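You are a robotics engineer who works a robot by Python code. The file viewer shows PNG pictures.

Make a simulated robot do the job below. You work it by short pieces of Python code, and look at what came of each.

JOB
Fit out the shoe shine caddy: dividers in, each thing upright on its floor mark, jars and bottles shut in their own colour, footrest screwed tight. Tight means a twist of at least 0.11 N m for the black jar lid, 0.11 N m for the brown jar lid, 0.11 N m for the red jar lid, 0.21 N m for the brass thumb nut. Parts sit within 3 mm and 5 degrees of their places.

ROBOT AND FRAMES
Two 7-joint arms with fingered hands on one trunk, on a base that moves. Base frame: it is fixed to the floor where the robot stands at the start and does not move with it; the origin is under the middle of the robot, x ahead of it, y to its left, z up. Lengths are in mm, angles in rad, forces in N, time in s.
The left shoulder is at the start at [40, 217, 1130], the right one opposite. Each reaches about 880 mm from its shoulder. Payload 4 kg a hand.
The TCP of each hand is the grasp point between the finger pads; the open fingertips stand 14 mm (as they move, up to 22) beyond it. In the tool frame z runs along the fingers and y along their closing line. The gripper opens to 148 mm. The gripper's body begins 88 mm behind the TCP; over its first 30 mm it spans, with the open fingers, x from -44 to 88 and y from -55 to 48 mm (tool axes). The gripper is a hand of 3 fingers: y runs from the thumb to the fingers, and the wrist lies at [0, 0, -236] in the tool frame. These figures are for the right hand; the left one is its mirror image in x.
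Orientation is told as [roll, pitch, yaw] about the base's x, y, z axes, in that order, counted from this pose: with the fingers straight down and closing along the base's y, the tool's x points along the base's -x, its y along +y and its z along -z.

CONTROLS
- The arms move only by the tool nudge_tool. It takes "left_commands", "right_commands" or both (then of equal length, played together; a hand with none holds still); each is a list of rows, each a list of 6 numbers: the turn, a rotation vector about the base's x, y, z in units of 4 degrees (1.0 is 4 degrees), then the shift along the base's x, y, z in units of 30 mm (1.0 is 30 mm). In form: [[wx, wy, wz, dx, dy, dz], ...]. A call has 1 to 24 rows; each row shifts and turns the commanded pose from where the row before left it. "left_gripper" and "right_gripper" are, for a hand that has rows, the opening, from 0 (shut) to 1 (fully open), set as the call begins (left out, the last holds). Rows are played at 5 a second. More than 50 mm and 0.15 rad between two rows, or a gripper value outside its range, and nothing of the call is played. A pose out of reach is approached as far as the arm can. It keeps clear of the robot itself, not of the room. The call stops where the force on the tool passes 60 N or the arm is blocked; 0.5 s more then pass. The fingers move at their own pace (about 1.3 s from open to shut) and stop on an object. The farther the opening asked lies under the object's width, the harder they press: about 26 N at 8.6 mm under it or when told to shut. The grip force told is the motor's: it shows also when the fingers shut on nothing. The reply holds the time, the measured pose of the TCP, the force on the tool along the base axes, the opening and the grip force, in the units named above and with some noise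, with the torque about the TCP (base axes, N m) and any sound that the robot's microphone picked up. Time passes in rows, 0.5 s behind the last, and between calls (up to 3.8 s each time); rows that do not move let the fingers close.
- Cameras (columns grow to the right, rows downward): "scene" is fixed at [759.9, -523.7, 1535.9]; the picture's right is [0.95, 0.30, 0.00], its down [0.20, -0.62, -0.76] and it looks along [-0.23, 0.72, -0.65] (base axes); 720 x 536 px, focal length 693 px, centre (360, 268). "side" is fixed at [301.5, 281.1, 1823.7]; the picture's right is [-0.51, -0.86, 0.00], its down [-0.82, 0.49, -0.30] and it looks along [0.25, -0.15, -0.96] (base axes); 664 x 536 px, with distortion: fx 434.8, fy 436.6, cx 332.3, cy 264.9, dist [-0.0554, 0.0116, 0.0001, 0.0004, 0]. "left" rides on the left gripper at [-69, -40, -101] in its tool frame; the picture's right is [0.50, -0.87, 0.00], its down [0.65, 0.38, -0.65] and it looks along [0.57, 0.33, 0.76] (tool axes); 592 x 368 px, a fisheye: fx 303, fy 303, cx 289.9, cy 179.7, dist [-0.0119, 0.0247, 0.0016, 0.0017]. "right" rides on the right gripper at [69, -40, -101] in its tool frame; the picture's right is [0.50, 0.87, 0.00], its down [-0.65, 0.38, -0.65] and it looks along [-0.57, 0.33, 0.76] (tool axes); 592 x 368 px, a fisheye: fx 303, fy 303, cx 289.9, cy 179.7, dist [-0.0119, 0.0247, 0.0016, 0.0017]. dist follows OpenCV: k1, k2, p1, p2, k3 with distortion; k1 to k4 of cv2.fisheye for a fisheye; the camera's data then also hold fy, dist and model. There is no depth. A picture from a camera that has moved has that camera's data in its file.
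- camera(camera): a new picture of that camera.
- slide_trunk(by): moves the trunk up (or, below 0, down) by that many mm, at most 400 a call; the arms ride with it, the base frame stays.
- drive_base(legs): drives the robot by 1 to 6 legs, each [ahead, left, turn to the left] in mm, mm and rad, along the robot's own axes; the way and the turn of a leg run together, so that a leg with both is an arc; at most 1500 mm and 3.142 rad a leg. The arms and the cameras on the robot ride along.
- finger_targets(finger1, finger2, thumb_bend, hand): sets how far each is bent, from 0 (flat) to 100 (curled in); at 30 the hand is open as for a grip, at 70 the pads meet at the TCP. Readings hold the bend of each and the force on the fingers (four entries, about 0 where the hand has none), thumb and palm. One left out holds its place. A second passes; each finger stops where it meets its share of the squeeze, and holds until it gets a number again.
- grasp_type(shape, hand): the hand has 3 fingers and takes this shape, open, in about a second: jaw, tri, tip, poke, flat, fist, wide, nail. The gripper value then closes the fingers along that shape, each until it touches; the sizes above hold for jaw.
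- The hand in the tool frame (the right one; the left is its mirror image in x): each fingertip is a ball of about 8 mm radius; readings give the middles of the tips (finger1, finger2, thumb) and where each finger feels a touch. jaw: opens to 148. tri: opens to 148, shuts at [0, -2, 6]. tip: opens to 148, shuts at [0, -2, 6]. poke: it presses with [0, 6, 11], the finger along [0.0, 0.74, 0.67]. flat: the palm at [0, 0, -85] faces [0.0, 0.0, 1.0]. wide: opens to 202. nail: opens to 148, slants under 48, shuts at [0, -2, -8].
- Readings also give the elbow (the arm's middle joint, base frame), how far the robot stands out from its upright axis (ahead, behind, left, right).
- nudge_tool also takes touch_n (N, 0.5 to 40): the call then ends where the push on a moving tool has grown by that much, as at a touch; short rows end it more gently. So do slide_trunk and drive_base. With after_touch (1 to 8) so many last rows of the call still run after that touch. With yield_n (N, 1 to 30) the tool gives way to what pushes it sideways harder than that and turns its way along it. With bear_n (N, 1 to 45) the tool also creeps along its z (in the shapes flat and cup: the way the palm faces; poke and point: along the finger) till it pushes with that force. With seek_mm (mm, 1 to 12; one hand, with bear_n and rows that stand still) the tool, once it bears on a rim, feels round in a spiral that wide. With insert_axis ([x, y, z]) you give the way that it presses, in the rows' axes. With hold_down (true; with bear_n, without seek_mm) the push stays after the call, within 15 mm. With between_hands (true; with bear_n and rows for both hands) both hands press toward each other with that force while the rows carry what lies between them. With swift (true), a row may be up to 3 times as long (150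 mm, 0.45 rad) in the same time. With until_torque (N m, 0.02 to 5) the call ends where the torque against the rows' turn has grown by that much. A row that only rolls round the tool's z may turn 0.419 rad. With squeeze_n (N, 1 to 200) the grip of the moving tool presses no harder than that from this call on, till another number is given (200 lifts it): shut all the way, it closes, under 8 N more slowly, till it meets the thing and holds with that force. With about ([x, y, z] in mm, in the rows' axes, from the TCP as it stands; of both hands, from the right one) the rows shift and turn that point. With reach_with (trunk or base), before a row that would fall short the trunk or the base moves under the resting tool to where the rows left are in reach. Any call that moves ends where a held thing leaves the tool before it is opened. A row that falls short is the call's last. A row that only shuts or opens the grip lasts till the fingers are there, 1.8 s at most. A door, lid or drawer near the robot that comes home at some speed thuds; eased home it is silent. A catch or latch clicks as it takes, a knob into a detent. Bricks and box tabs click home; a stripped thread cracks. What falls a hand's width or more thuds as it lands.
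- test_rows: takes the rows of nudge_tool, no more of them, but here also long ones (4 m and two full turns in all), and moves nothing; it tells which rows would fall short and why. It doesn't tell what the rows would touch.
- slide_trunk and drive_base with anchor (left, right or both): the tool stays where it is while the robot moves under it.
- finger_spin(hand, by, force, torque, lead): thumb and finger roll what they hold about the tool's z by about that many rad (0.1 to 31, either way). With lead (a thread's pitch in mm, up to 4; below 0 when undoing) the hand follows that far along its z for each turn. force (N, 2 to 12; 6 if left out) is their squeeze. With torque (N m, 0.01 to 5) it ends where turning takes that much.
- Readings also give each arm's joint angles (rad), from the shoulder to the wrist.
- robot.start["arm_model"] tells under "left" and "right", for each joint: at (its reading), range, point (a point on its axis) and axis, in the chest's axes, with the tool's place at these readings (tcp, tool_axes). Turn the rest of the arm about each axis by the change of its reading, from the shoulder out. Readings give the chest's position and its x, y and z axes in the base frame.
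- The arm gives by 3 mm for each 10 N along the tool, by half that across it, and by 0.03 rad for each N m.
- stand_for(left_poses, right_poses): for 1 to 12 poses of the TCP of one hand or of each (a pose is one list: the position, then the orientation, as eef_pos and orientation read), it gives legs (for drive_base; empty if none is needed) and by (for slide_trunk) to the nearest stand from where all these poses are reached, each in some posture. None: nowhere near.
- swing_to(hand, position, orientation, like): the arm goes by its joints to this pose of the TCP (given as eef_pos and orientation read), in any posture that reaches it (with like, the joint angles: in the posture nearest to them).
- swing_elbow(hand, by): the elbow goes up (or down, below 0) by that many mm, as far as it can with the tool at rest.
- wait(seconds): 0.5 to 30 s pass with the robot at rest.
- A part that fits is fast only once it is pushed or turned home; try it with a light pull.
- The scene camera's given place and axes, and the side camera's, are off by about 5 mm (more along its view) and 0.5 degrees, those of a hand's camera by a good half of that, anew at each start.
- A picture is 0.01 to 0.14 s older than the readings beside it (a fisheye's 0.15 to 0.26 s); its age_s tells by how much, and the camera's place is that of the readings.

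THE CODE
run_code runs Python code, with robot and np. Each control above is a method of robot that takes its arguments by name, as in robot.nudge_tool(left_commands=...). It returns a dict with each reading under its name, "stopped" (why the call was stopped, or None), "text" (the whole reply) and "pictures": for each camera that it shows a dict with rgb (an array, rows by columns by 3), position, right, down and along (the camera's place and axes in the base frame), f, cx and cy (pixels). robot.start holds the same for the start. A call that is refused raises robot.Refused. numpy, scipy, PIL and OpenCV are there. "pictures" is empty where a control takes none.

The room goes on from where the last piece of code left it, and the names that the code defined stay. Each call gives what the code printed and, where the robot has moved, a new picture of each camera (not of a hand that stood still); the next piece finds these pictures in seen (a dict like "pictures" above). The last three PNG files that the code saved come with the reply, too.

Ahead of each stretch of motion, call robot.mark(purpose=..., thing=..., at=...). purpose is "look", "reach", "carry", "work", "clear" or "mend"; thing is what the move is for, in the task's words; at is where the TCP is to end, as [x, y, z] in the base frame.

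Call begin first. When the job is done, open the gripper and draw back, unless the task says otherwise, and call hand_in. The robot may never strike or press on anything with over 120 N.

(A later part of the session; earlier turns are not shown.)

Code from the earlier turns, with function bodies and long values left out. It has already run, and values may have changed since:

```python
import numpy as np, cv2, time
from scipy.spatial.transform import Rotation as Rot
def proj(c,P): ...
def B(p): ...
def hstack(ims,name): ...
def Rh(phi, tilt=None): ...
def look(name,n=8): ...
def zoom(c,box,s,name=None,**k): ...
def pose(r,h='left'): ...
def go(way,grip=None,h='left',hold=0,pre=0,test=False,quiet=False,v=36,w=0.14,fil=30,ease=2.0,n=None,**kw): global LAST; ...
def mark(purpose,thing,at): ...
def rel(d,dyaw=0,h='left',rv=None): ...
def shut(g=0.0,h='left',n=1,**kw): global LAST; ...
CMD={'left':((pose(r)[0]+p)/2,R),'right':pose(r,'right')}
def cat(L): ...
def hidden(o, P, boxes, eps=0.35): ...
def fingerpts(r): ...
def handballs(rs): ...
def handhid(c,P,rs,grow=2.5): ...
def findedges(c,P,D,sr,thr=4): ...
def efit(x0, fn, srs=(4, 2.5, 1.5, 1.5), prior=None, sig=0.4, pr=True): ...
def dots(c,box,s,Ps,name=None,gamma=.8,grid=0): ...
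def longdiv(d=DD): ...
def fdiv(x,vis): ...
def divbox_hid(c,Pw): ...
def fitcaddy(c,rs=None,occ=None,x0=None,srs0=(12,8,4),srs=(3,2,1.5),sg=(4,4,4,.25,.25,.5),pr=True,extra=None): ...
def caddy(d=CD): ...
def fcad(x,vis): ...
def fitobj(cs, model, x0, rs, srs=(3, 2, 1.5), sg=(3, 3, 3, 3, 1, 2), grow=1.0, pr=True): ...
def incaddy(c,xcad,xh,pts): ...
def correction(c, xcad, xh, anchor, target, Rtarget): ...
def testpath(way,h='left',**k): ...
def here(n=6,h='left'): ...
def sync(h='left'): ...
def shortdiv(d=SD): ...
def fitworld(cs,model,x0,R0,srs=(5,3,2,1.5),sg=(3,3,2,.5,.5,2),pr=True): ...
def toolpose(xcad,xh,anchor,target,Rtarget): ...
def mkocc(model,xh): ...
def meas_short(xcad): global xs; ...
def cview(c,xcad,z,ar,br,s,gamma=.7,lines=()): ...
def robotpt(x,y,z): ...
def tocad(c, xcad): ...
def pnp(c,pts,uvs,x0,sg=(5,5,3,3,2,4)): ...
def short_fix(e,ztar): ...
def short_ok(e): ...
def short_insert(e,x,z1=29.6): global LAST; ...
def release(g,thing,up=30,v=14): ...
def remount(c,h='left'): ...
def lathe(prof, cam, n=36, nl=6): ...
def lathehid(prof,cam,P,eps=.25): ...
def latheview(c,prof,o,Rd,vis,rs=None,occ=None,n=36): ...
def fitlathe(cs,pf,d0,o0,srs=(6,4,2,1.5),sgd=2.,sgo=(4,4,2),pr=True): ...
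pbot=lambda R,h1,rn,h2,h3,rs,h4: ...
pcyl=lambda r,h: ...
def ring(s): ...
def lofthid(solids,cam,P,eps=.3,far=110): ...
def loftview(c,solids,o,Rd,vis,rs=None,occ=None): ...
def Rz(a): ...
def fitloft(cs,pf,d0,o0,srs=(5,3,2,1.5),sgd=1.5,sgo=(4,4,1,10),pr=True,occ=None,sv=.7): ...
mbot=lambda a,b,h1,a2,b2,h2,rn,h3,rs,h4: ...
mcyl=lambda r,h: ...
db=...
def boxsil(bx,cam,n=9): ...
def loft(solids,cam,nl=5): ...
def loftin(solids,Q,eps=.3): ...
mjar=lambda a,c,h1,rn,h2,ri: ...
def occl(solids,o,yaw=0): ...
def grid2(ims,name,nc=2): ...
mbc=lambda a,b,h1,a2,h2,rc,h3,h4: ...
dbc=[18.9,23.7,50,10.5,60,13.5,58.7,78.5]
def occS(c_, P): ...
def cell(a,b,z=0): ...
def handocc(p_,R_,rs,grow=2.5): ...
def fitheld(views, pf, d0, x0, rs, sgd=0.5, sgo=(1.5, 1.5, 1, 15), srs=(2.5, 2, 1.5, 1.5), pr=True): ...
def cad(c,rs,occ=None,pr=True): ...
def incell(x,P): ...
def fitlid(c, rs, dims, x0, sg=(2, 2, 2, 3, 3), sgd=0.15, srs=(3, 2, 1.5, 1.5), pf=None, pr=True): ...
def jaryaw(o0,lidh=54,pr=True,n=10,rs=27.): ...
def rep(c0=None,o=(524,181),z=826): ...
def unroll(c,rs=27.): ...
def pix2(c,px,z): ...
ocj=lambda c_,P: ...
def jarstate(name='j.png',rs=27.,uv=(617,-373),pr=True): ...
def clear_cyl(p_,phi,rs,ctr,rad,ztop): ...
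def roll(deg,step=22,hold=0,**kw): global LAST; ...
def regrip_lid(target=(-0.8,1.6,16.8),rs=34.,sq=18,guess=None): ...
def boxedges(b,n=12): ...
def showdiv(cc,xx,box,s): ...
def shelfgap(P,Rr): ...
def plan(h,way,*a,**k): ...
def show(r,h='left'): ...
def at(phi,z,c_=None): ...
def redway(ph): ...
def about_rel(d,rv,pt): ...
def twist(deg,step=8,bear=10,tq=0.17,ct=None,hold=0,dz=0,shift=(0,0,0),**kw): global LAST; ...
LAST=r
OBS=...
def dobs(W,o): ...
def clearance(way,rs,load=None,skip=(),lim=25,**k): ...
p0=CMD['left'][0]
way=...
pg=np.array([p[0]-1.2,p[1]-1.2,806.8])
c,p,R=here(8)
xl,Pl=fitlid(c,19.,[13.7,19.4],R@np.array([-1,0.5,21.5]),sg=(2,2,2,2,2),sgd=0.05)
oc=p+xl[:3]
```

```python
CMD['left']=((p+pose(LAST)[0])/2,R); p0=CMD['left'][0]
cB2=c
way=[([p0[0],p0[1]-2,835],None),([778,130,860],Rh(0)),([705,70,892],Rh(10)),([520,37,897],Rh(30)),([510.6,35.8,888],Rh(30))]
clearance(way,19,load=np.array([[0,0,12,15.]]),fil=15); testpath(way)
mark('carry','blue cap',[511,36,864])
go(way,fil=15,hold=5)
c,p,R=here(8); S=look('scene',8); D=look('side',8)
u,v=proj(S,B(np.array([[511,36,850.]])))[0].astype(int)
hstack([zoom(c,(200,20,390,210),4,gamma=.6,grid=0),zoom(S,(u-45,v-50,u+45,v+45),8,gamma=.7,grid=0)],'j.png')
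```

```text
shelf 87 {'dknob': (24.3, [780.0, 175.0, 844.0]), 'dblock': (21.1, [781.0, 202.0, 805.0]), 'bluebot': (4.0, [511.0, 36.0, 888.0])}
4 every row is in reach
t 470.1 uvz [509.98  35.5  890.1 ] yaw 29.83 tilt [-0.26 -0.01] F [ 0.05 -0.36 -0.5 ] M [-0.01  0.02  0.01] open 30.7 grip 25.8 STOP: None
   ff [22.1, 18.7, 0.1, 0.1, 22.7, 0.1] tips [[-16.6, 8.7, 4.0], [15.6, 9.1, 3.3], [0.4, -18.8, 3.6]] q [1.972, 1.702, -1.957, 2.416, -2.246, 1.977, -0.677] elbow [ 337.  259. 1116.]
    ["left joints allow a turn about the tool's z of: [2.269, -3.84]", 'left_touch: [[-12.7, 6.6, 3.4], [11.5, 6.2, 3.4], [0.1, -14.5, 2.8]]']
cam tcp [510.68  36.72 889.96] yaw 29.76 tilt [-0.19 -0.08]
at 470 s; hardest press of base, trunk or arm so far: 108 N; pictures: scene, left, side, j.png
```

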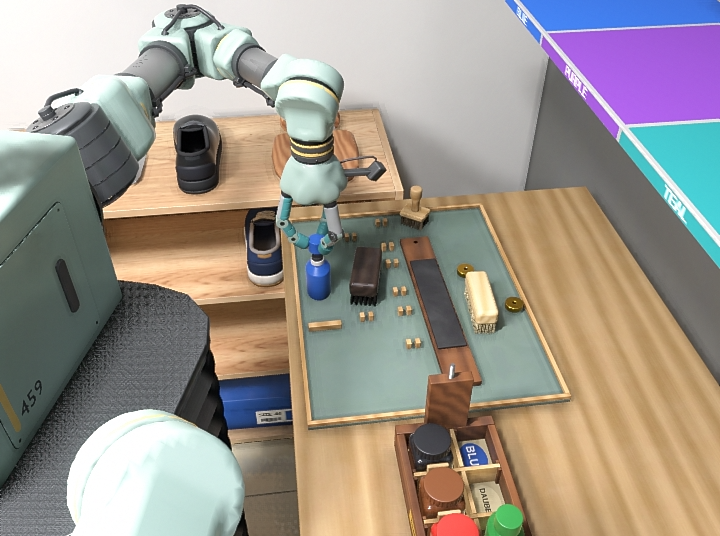

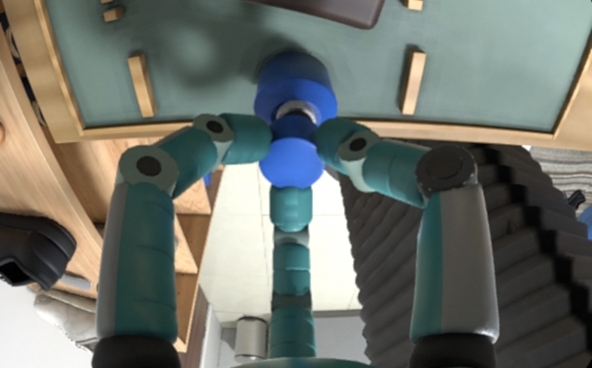

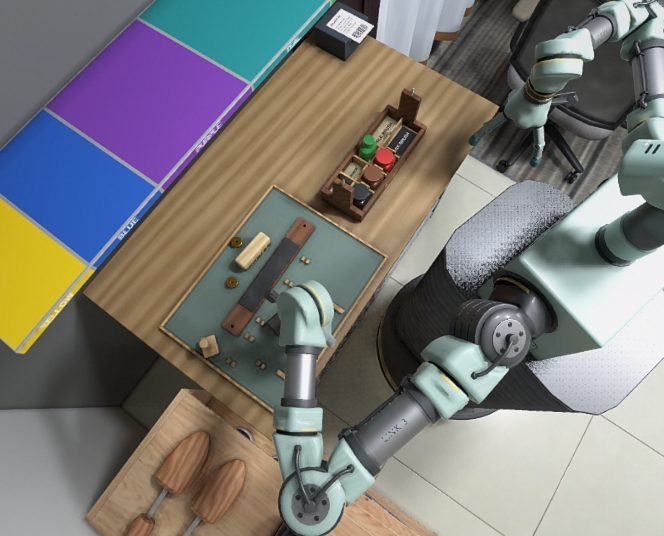

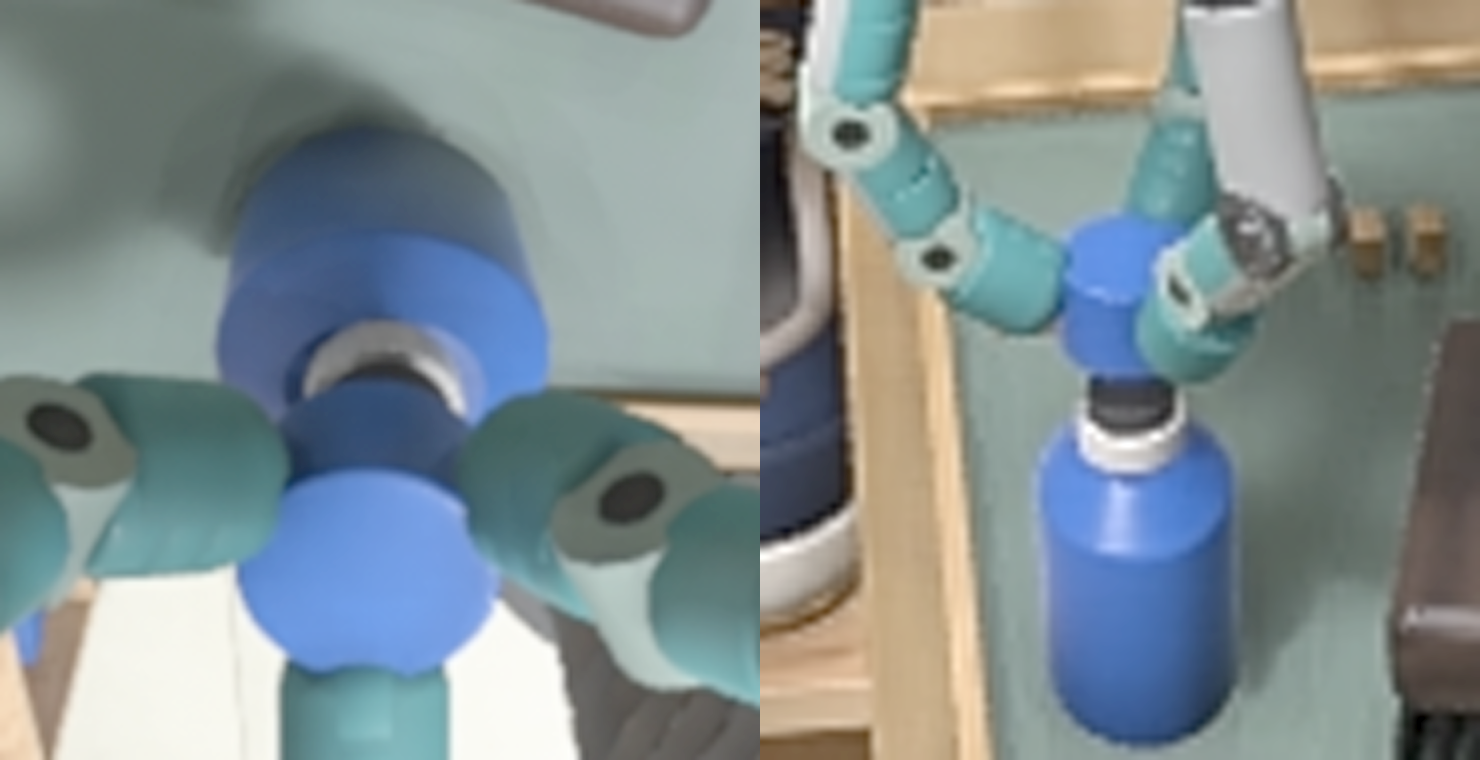

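```python
def fitcapbot(c,S,p,R,z0=22.):
    views=[c,S]; X0=np.r_[511.4,36.4,784.2,-0.4, p+R@np.array([-1,0.3,z0]),0,0, np.zeros(3)]
    cp=mcyl(13.7,19.4); bt=mbot(*db); ho=handocc(p,R,19.,grow=1.5)
    def f(x,vis):
        o=[]
        for j,c_ in enumerate(views):
            sh=x[9:12]*(j==1); Rc=Rot.from_rotvec([x[7],x[8],0],degrees=True).as_matrix()
            oc_=occl(mcyl(14.3,20),x[4:7]+sh)
            o.append(loftview(c_,bt,x[:3]+sh,Rz(x[3]),vis,None,lambda c2,P:ho(c2,P)|oc_(c2,P)))
            o.append(loftview(c_,cp,x[4:7]+sh,Rc,vis,None,ho))
        return o
    x,sd=efit(X0,f,srs=(3,2,1.5,1.2),prior=lambda x:(x-X0)/np.array([3,3,1,5,2,2,2,3,3,1.5,1.5,1.5]),pr=True)
    print('bottle',x[:4],'cap',x[4:7],'tilt',x[7:9],'scene shift',x[9:],'\n cap-bottle',x[4:7]-x[:3],'cap tool',R.T@(x[4:7]-p),'sd',sd[:9])
    Ps=[q[1][q[3]] for q in f(x,True)]
    u,v=proj(S,B(np.array([[511,36,850.]])))[0].astype(int)
    hstack([dots(c,(230,40,360,200),5,Ps[:2],gamma=.6),dots(S,(u-30,v-40,u+30,v+45),10,Ps[2:],gamma=.7)],'j.png')
    return x
xb=fitcapbot(c,S,p,R)
```

```text
edges [145, 43, 221, 43] median px 0.26
bottle [512.07  34.48 784.98  -2.12] cap [512.54  36.07 868.08] tilt [-2.09  1.27] scene shift [-1.09  0.76 -1.4 ] 
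 cap-bottle [ 0.48  1.59 83.1 ] cap tool [-1.37 -1.5  21.87] sd [0.16 0.05 0.32 1.25 0.24 0.18 0.27 0.63 0.31]
at 470 s; hardest press of base, trunk or arm so far: 108 N; pictures: j.png
```

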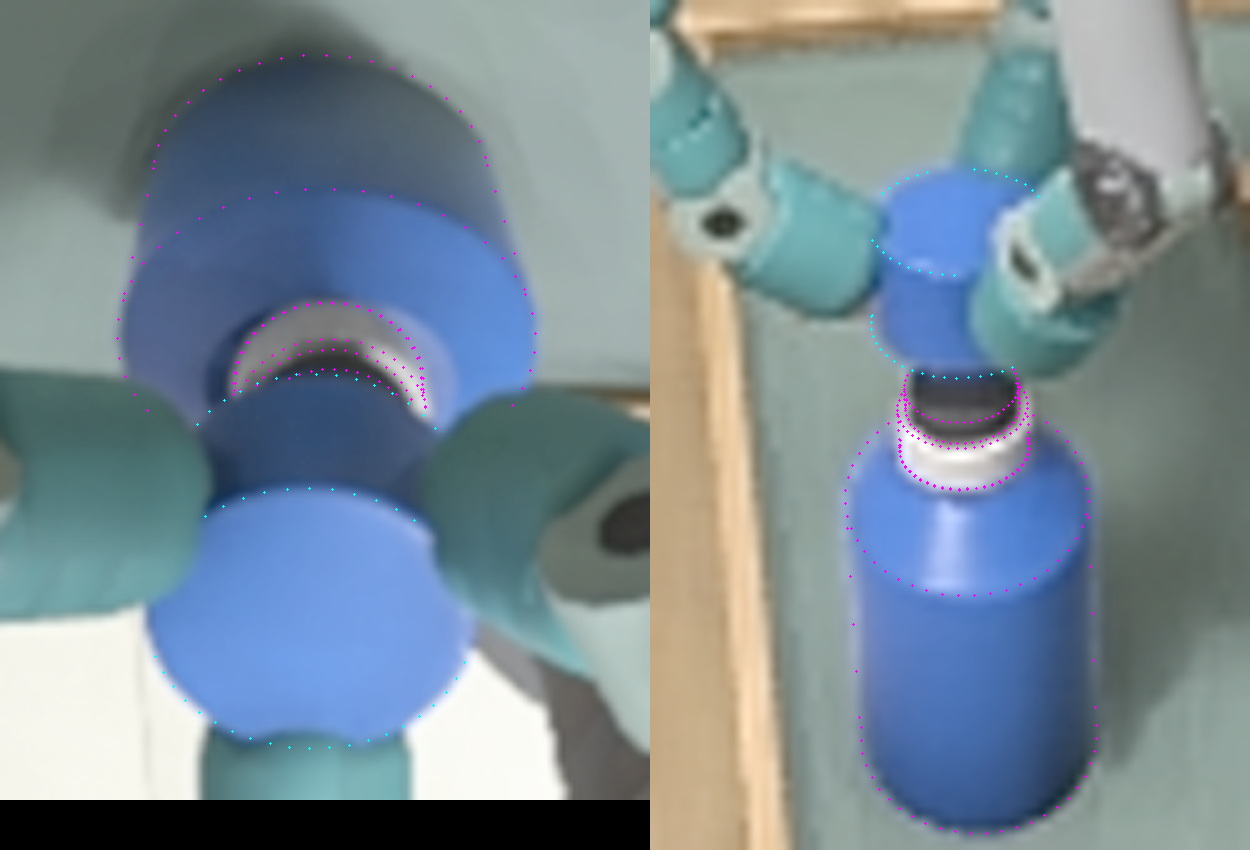

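```python
CMD['left']=((p+pose(LAST)[0])/2,R)
mark('work','blue cap',[511,34.5,865])
capt=np.array([-1.2,-1.2,21.9])
go([about_rel([-0.4,-1.5,-9],[0.3,-0.7,0],capt)],v=4,ease=1,touch_n=3,hold=2)
c,p,R=here(8); S=look('scene',8)
xb=fitcapbot(c,S,p,R)
```

```text
t 471.5 uvz [511.74  35.23 879.3 ] yaw 29.83 tilt [0.55 0.31] F [ 0.18 -0.08 -0.1 ] M [-0.01  0.03  0.03] open 30.7 grip 26.7 STOP: None
   ff [22.2, 19.0, 0.0, 0.2, 22.7, 0.0] tips [[-16.6, 8.7, 4.0], [14.7, 9.1, 3.1], [0.4, -18.8, 3.6]] q [1.951, 1.698, -1.984, 2.426, -2.267, 1.925, -0.634] elbow [ 337.  259. 1116.]
    ["left joints allow a turn about the tool's z of: [2.269, -3.84]", 'left_touch: [[-12.4, 7.2, 2.6], [11.0, 6.6, 3.5], [0.5, -13.7, 3.3]]']
cam tcp [511.06  34.45 878.91] yaw 29.94 tilt [0.72 0.38]
edges [76, 42, 148, 41] median px 0.19
bottle [511.73  34.21 783.92  -2.4 ] cap [512.59  33.7  856.33] tilt [-2.12  0.45] scene shift [-0.69  1.04 -0.52] 
 cap-bottle [ 0.86 -0.51 72.42] cap tool [-0.63 -1.4  22.59] sd [0.16 0.1  0.31 1.46 0.18 0.15 0.23 0.53 0.26]
at 472 s; hardest press of base, trunk or arm so far: 108 N; pictures: scene, left, side, j.png
```

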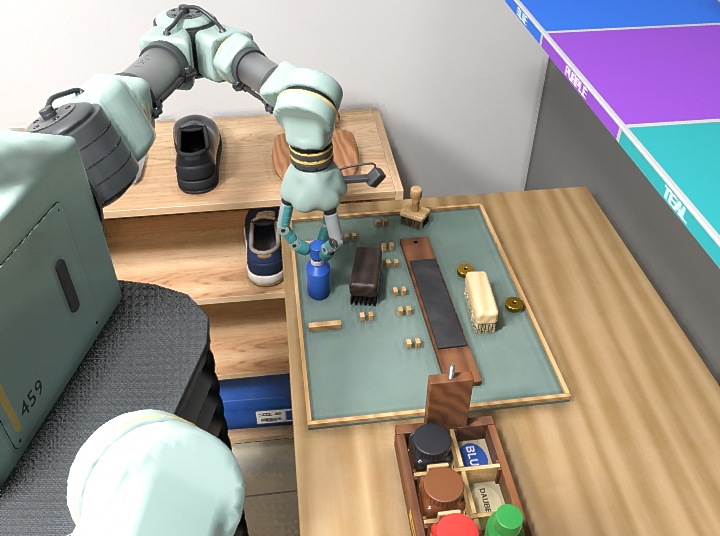

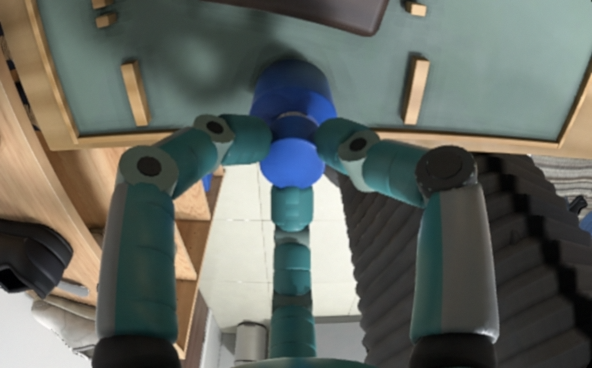

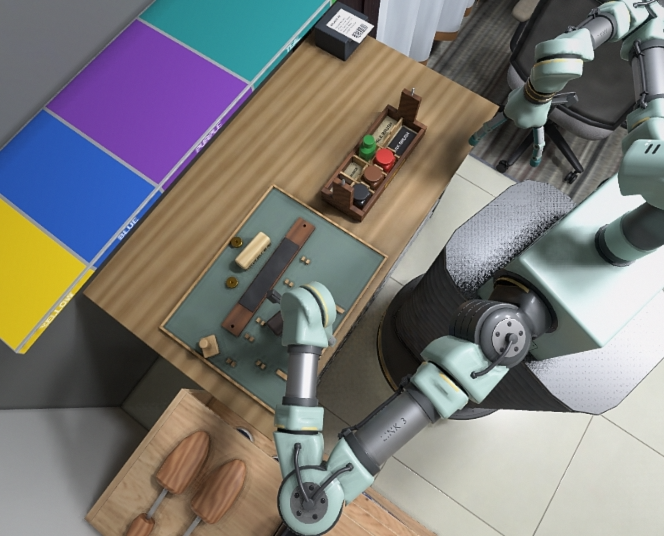

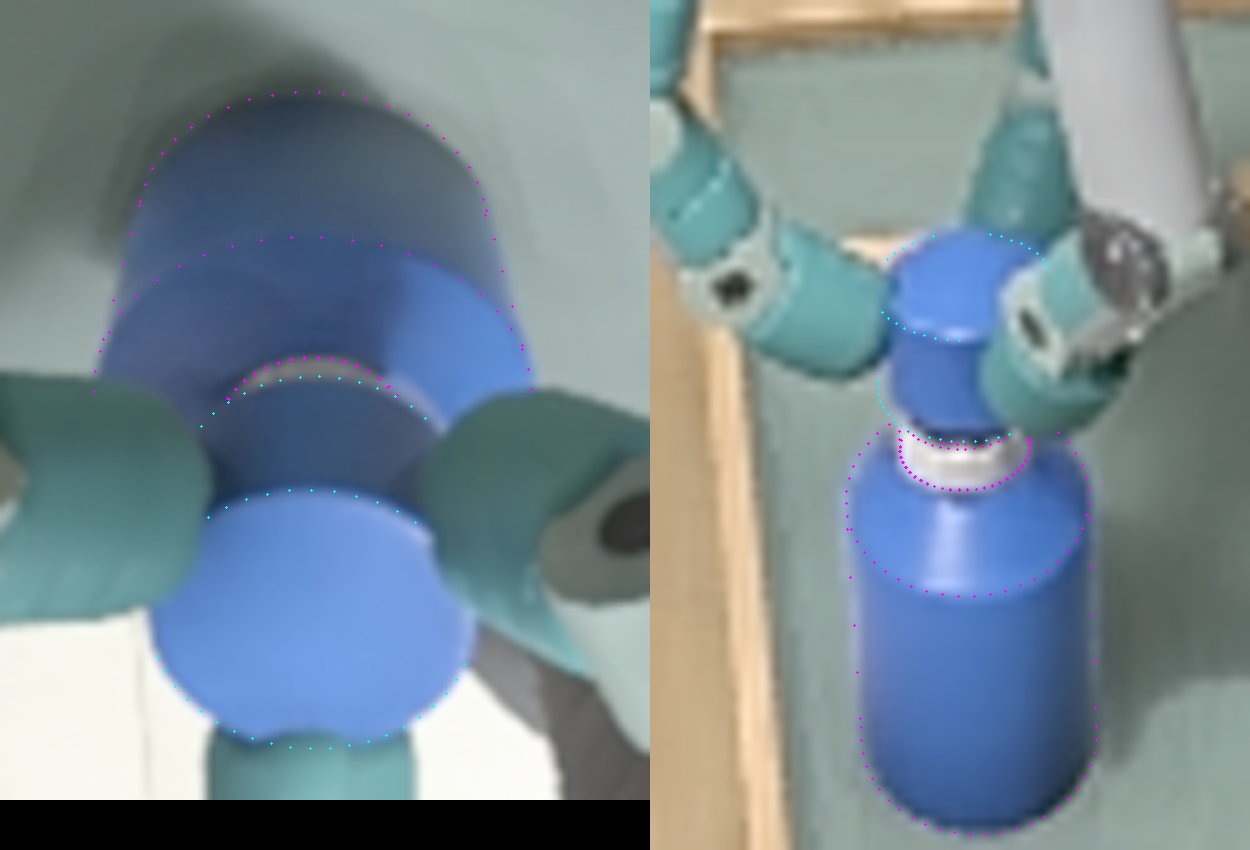

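```python
capt=np.array([-0.8,-1.3,22.4])
a_=about_rel([-0.6,0.2,-2],[1.0,0,0],capt)
r=go([a_,(a_[0]+[0,0,-15],None)],v=3,fil=0,ease=0,touch_n=3)
print(r['text'][-400:])
```

```text
t 473.0 uvz [510.89  33.42 872.  ] yaw 30.00 tilt [0.69 1.32] F [ 0.36 -0.17  0.6 ] M [0.01 0.   0.  ] open 30.6 grip 26.0 STOP: stopped in row 5 (left hand): the force on the tool changed by as much as was asked; the commanded pose now lies on the row's line, as far along as the tool got
   ff [22.5, 19.5, 0.0, 0.1, 23.2, 0.0] tips [[-16.5, 8.8, 2.7], [14.7, 7.6, 4.0], [0.4, -18.8, 3.6]] q [1.927, 1.684, -1.997, 2.438, -2.29, 1.908, -0.599] elbow [ 344.  256. 1116.]
    ["left joints allow a turn about the tool's z of: [2.443, -3.665]", 'left_touch: [[-12.8, 7.0, 2.4], [12.1, 6.2, 3.4], [0.7, -15.0, 3.2]]']
]
stands out: [384.0, 276.0, 654.0, 543.0]
chest position: [253.4, -203.3, 1132.9]
chest axes: [[0.9909, 0.1344, -0.0029], [-0.1344, 0.9909, -0.0009], [0.0028, 0.0013, 1.0]]
hardest press of base, trunk or arm so far: 108 N
stops so far: 1
stopped in row 5 (left hand): the force on the tool changed by as much as was asked; the commanded pose now lies on the row's line, as far along as the tool got
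at 473 s; hardest press of base, trunk or arm so far: 108 N; pictures: scene, left, side
```

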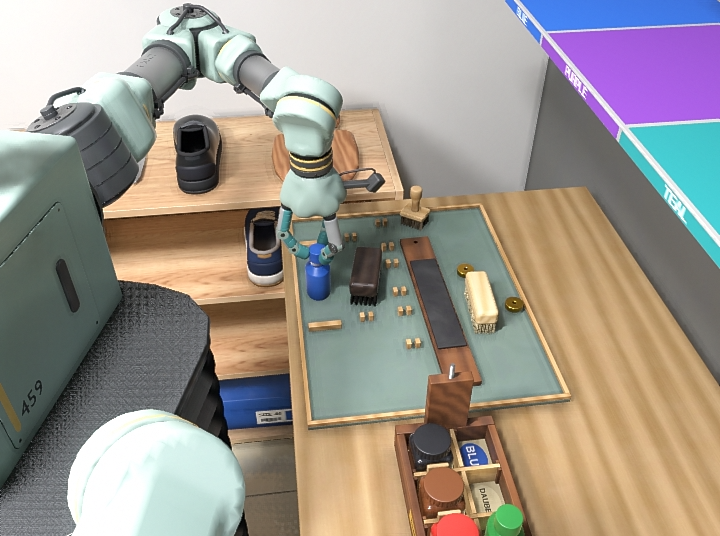

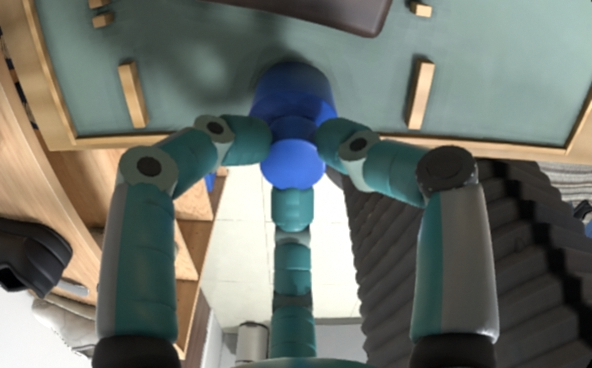

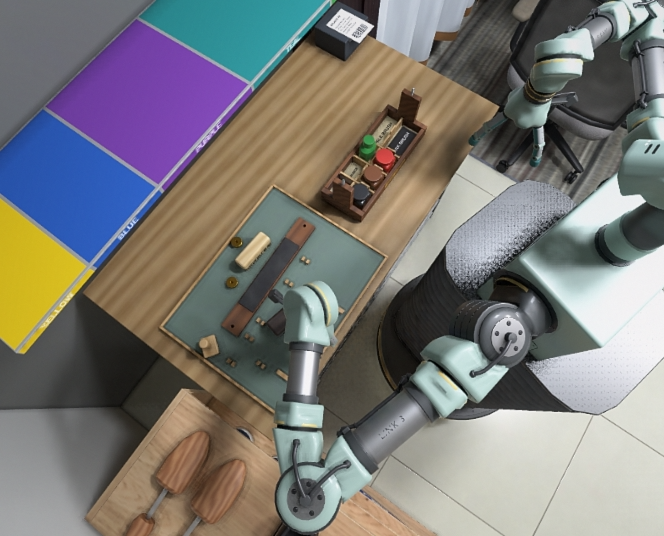

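```python
c,p,R=here(8); S=look('scene',8)
xb=fitcapbot(c,S,p,R)
```

```text
cam tcp [510.6   34.5  871.51] yaw 29.92 tilt [0.74 1.26]
edges [43, 46, 97, 45] median px 0.22
bottle [511.75  34.66 783.47  -3.67] cap [512.66  34.36 850.11] tilt [0.26 0.13] scene shift [-0.93  0.76 -0.95] 
 cap-bottle [ 0.92 -0.3  66.64] cap tool [-1.25 -1.42 21.41] sd [0.18 0.17 0.4  2.2  0.25 0.15 0.27 0.54 0.32]
at 473 s; hardest press of base, trunk or arm so far: 108 N; pictures: j.png
```

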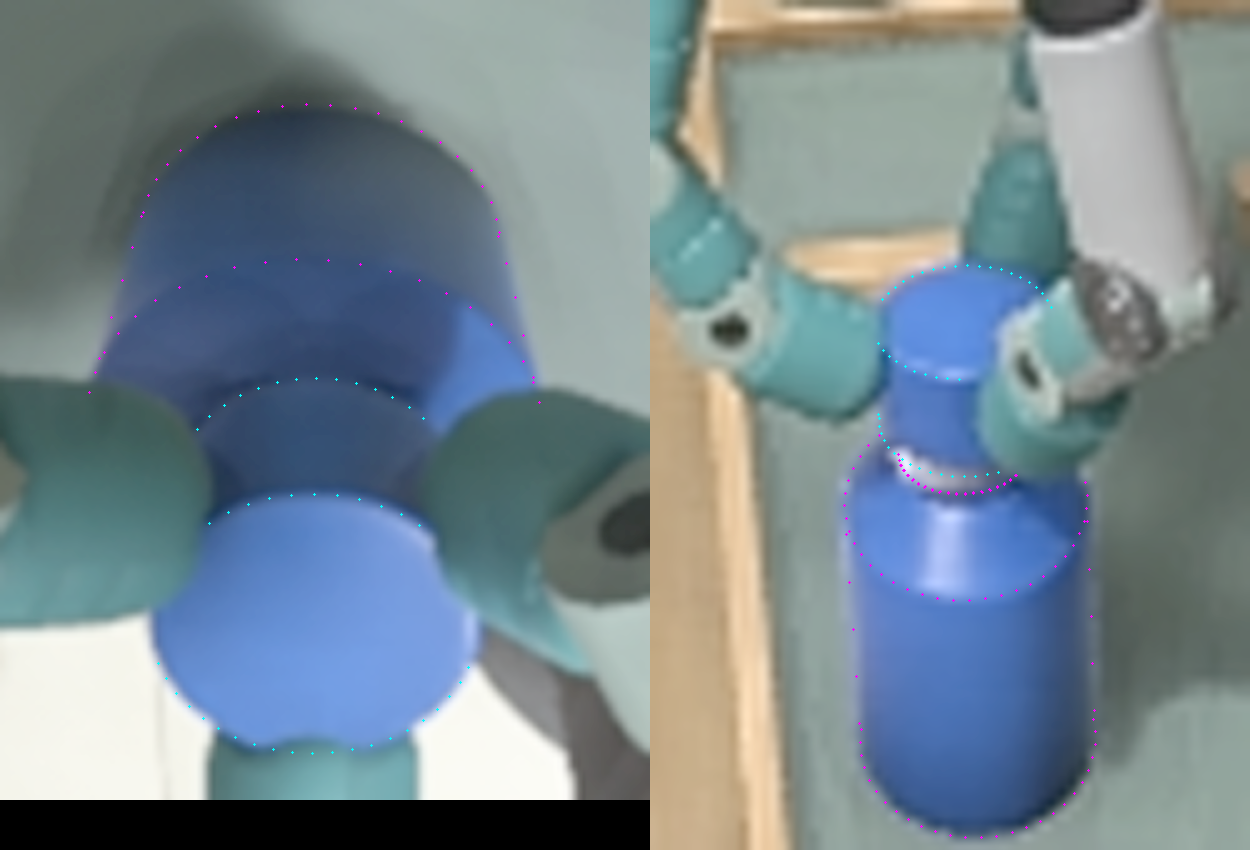

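```python
CMD['left']=((p+pose(LAST)[0])/2,R)
r=go([rel([-1.1,0.3,0.3]),rel([-1.1,0.3,-9])],v=2,fil=0,ease=0,touch_n=4)
c,p,R=here(8); S=look('scene',8)
xb=fitcapbot(c,S,p,R)
```

```text
t 475.0 uvz [509.21  34.31 863.2 ] yaw 30.00 tilt [0.66 1.37] F [0.39 0.37 0.7 ] M [ 0.04 -0.01  0.  ] open 30.8 grip 22.4 STOP: stopped in row 6 (left hand): the force on the tool changed by as much as was asked; the commanded pose now lies on the row's line, as far along as the tool got
   ff [20.0, 14.9, 0.0, 0.0, 19.7, 0.0] tips [[-16.5, 8.8, 2.7], [14.7, 7.6, 4.0], [0.4, -18.8, 3.6]] q [1.908, 1.684, -2.014, 2.436, -2.299, 1.873, -0.579] elbow [ 344.  258. 1116.]
    ["left joints allow a turn about the tool's z of: [2.443, -3.665]", 'heard: snap', 'left_touch: [[-13.0, 6.0, 3.2], [11.4, 5.2, 3.4], [0.2, -14.9, 2.7]]']
cam tcp [508.59  33.4  864.04] yaw 29.84 tilt [0.64 1.34]
edges [19, 43, 62, 46] median px 0.20
bottle [510.93  34.92 782.08  -1.25] cap [510.35  33.14 842.79] tilt [ 0.89 -0.02] scene shift [0.15 0.55 0.02] 
 cap-bottle [-0.58 -1.78 60.71] cap tool [-0.95 -1.41 21.26] sd [0.28 0.37 0.52 2.85 0.23 0.15 0.27 0.57 0.29]
at 475 s; hardest press of base, trunk or arm so far: 108 N; pictures: scene, left, side, j.png
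```

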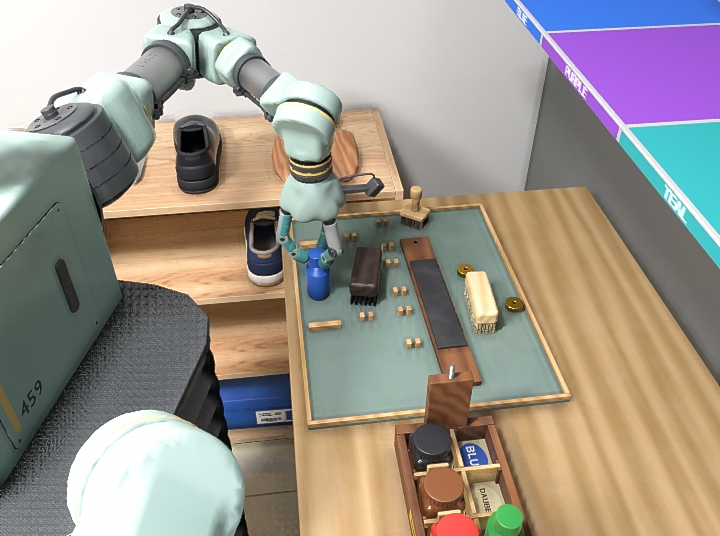

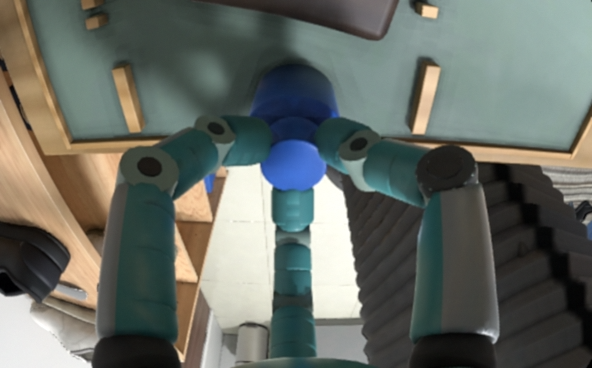

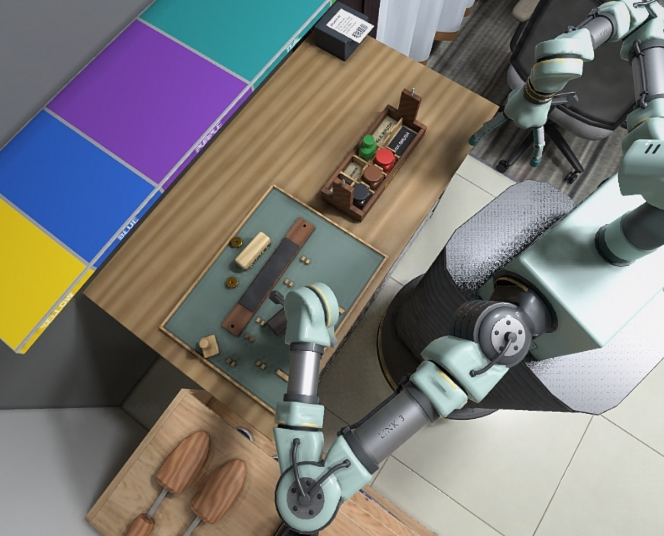

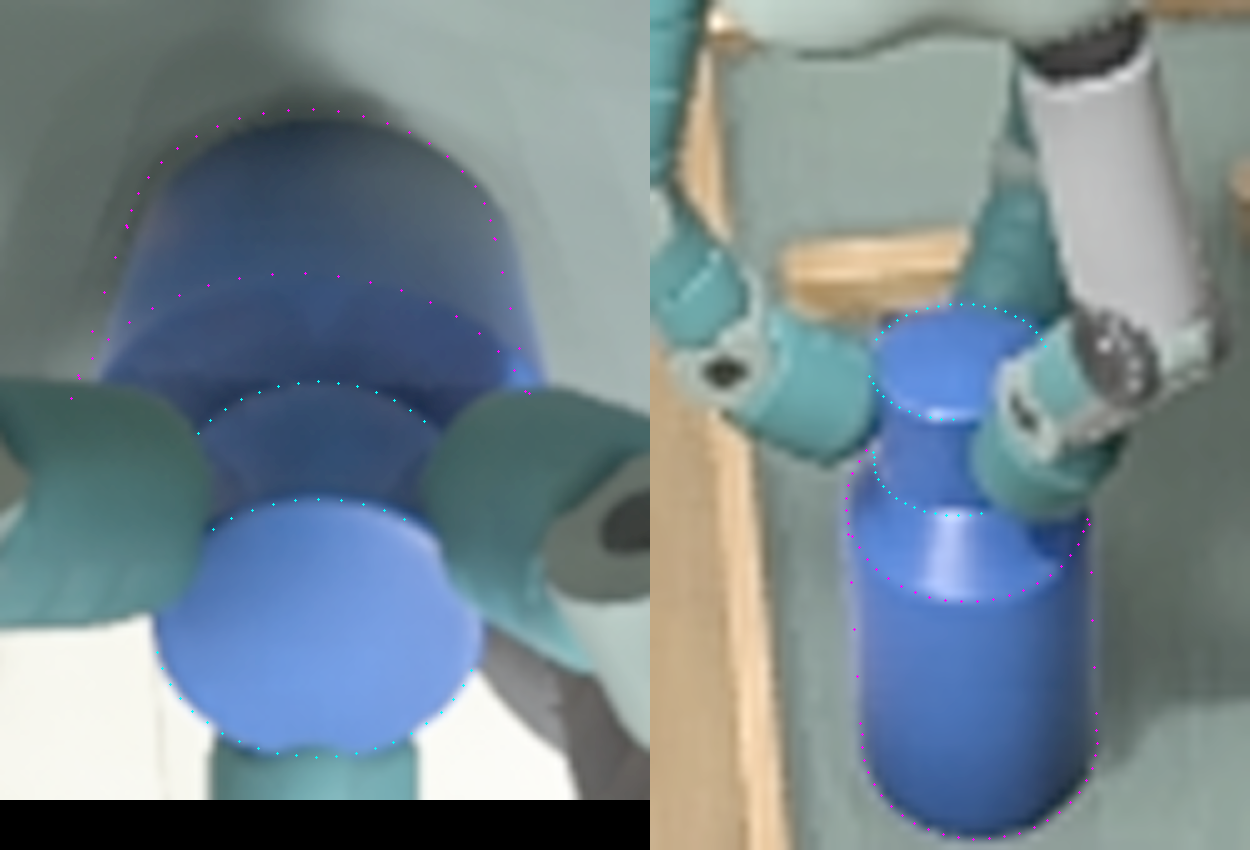

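```python
r=robot.nudge_tool(left_commands=[[0.]*6]*4,bear_n=14); LAST=r; show(r); CMD['left']=pose(r)
c,p,R=here(6); cBb=(c,p,R); Sb=look('scene',6)
mark('carry','blue bottle',cell(30.6,117.7,79))
go([rel([0,0,28])],v=9,ease=1,hold=2)
c,p,R=here(8); S=look('scene',8)
u,v=proj(S,B(np.array([[511,36,850.]])))[0].astype(int)
hstack([zoom(c,(200,20,390,210),4,gamma=.6,grid=0),zoom(S,(u-45,v-50,u+45,v+45),8,gamma=.7,grid=0)],'j.png')
```

```text
t 476.4 uvz [509.48  34.19 862.5 ] yaw 29.95 tilt [0.95 1.34] F [-0.32  0.26 12.  ] M [-0.    0.01  0.02] open 31.7 grip 26.7 STOP: None
   ff [24.5, 19.7, 0.0, 0.0, 24.0, 0.0] tips [[-16.5, 8.8, 2.7], [14.9, 9.4, 2.6], [-0.2, -19.4, 2.8]] q [1.901, 1.682, -2.018, 2.435, -2.3, 1.857, -0.571] elbow [ 345.  258. 1116.]
    ["left joints allow a turn about the tool's z of: [2.443, -3.665]", 'left_touch: [[-13.4, 5.5, 1.8], [11.7, 7.1, 2.5], [-0.1, -14.9, 3.1]]']
cam tcp [508.87  33.02 862.66] yaw 29.92 tilt [0.92 1.32]
t 478.4 uvz [511.07  34.99 886.  ] yaw 29.95 tilt [0.74 1.35] F [-0.54  0.03 -0.1 ] M [-0.    0.04 -0.01] open 30.9 grip 26.0 STOP: None
   ff [23.7, 17.7, 0.0, 0.0, 23.2, 0.1] tips [[-15.7, 8.0, 2.8], [14.9, 9.4, 3.6], [-0.2, -19.1, 4.0]] q [1.923, 1.686, -1.934, 2.44, -2.272, 1.96, -0.627] elbow [ 344.  255. 1121.]
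    ["left joints allow a turn about the tool's z of: [2.269, -3.665]", 'left_touch: [[-12.3, 5.8, 1.4], [12.4, 5.8, 2.9], [0.0, -15.2, 3.1]]']
cam tcp [509.99  32.91 885.96] yaw 29.94 tilt [0.77 1.33]
at 478 s; hardest press of base, trunk or arm so far: 108 N; pictures: scene, left, side, j.png
```

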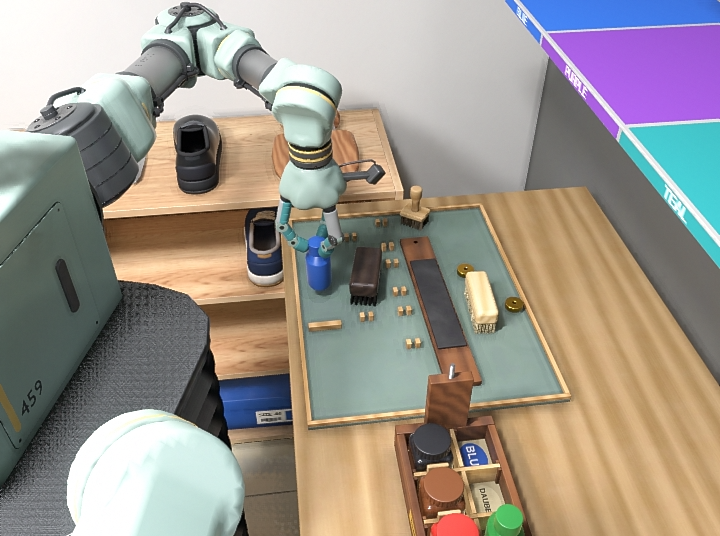

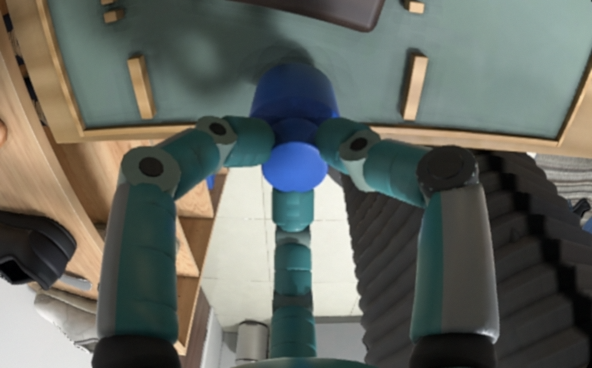

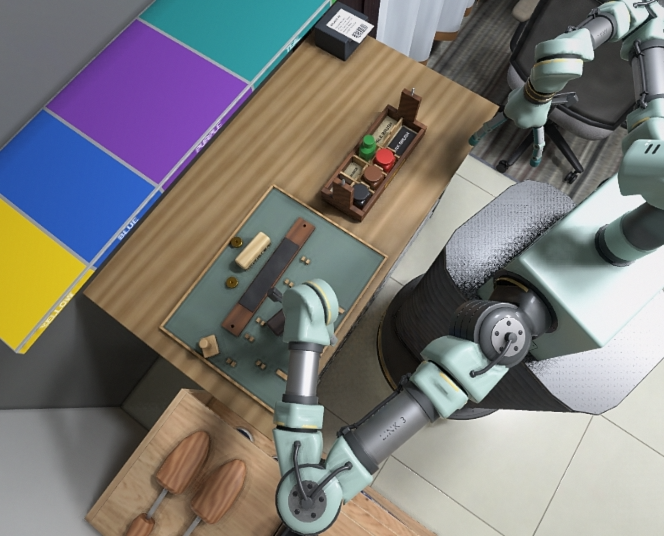

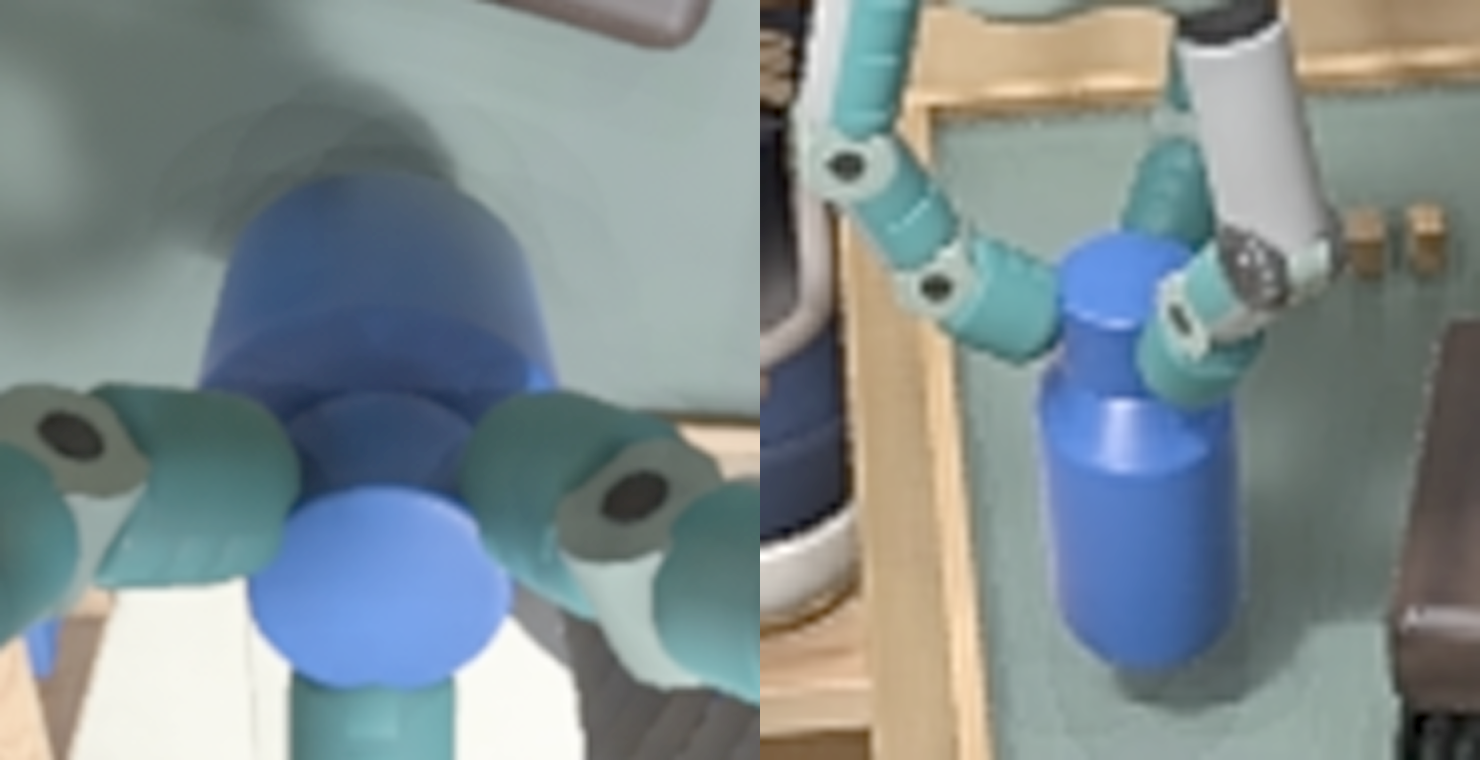

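```python
def fittilt(views,model,x0,p,R,rs,sg=(2,2,2,3,3,4),ssh=1.2,srs=(3,2,1.5,1.2),occ=None,pr=True):
    # x: origin(3), tilt rv u,v (deg), yaw; each view after the first has its own shift
    X0=np.r_[x0,np.zeros(3*(len(views)-1))]; ho=handocc(p,R,rs,grow=1.5) if rs is not None else (lambda c2,P:np.zeros(len(P),bool))
    oc=ho if occ is None else (lambda c2,P:ho(c2,P)|occ(c2,P))
    def f(x,vis):
        Rc=Rot.from_rotvec([x[3],x[4],0],degrees=True).as_matrix()@Rz(x[5])
        return [loftview(c_,model,x[:3]+(x[3+3*j:6+3*j] if j else 0),Rc,vis,None,oc) for j,c_ in enumerate(views)]
    x,sd=efit(X0,f,srs=srs,prior=lambda x:(x-X0)/np.r_[sg,np.ones(len(X0)-6)*ssh],pr=pr)
    if pr: print('at',x[:3],'tilt',x[3:5],'yaw',x[5].round(2),'shift',x[6:],'tool',R.T@(x[:3]-p),'sd',sd[:6])
    return x,[q[1][q[3]] for q in f(x,True)]
xx,Ps=fittilt([c,S],mbc(*dbc),np.r_[p+[1,0,-78.5],0,0,-1],p,R,19.)
u,v=proj(S,B(np.array([[511,36,850.]])))[0].astype(int)
hstack([dots(c,(230,40,360,200),5,Ps[:1],gamma=.6),dots(S,(u-30,v-40,u+30,v+45),10,Ps[1:],gamma=.7)],'j.png')
```

```text
edges [81, 108] median px 0.23
at [513.26  33.06 807.35] tilt [ 0.88 -0.81] yaw -0.28 shift [-0.41  0.41 -0.43] tool [-1.08 -2.55 78.63] sd [0.18 0.16 0.23 0.14 0.14 2.03]
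at 478 s; hardest press of base, trunk or arm so far: 108 N; pictures: j.png
```

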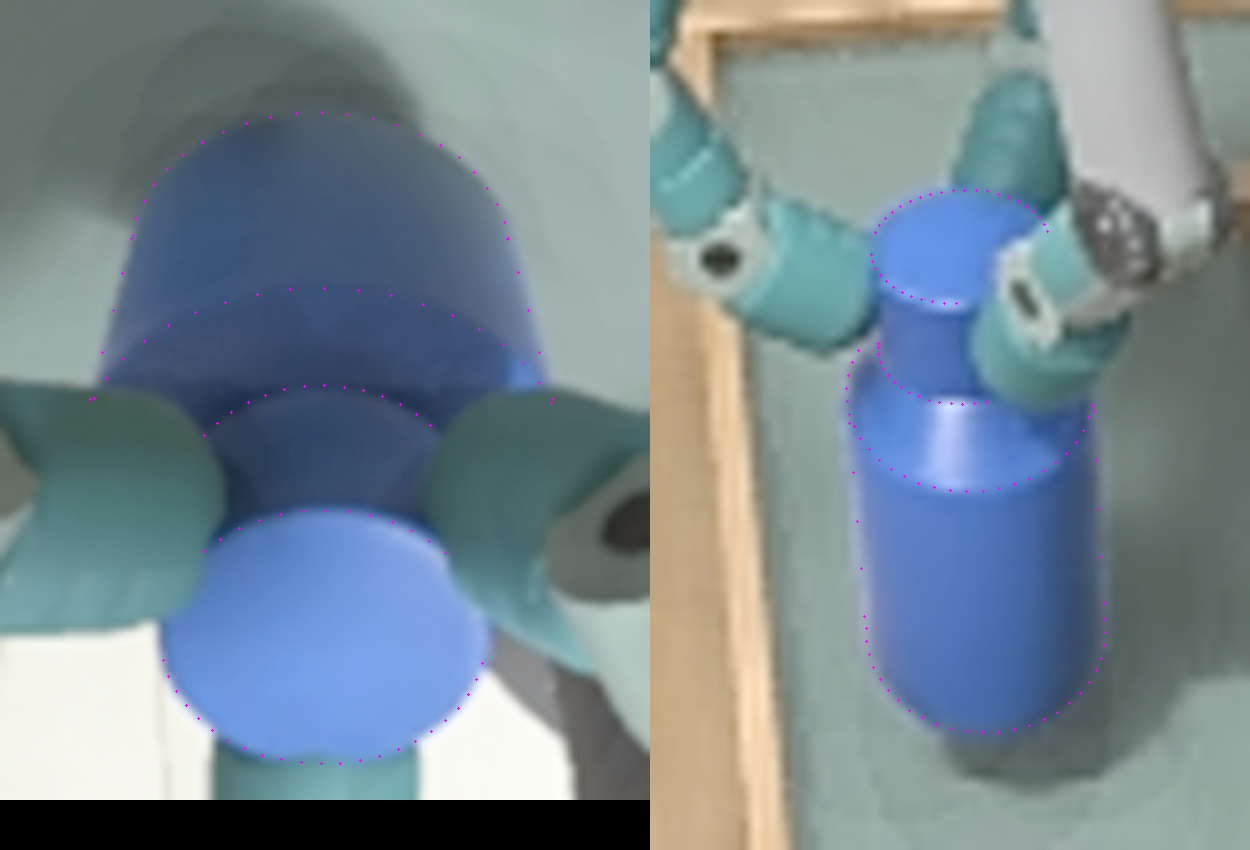

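```python
bott=np.array([-1.08,-2.55,78.6]); Rb=Rh(30.8,[0.45,0,0]); ph=cell(30.6,117.2,0)-Rb@bott; ph[2]=914
OBS.pop('bluebot',None)
CMD['left']=((p+pose(LAST)[0])/2,R); p0=CMD['left'][0]
way=[([520,20,925],Rb),([690,-190,955],None),([716,-262,955],None),([708,-322,950],None),([ph[0]+2,-321,940],None),(ph,None)]
load=np.array([[-1,-2.5,z,24.] for z in (35,45,55)]+[[-1,-2.5,70,19.]])
clearance(way,19,load=load,fil=12); testpath(way); print(plan('left',way,fil=12)[1][0].round())
```

```text
shelf 89 {'dark': (14.4, [543.0, -9.0, 929.0]), 'postL': (5.2, [671.0, -312.0, 914.0]), 'studL': (19.6, [671.0, -312.0, 914.0]), 'black': (9.7, [671.0, -312.0, 914.0])}
5 every row is in reach
[[ 511.   34.  886.]
 [ 513.   30.  896.]
 [ 518.   23.  917.]
 [ 537.   -1.  928.]
 [ 558.  -27.  932.]
 [ 579.  -53.  935.]
 [ 600.  -79.  939.]
 [ 621. -105.  943.]
 [ 642. -131.  947.]
 [ 664. -157.  950.]
 [ 685. -183.  954.]
 [ 699. -214.  955.]
 [ 710. -246.  955.]
 [ 714. -279.  954.]
 [ 709. -312.  951.]
 [ 682. -321.  942.]
 [ 672. -316.  925.]
 [ 671. -312.  914.]]
at 478 s; hardest press of base, trunk or arm so far: 108 N; pictures: scene, side
```

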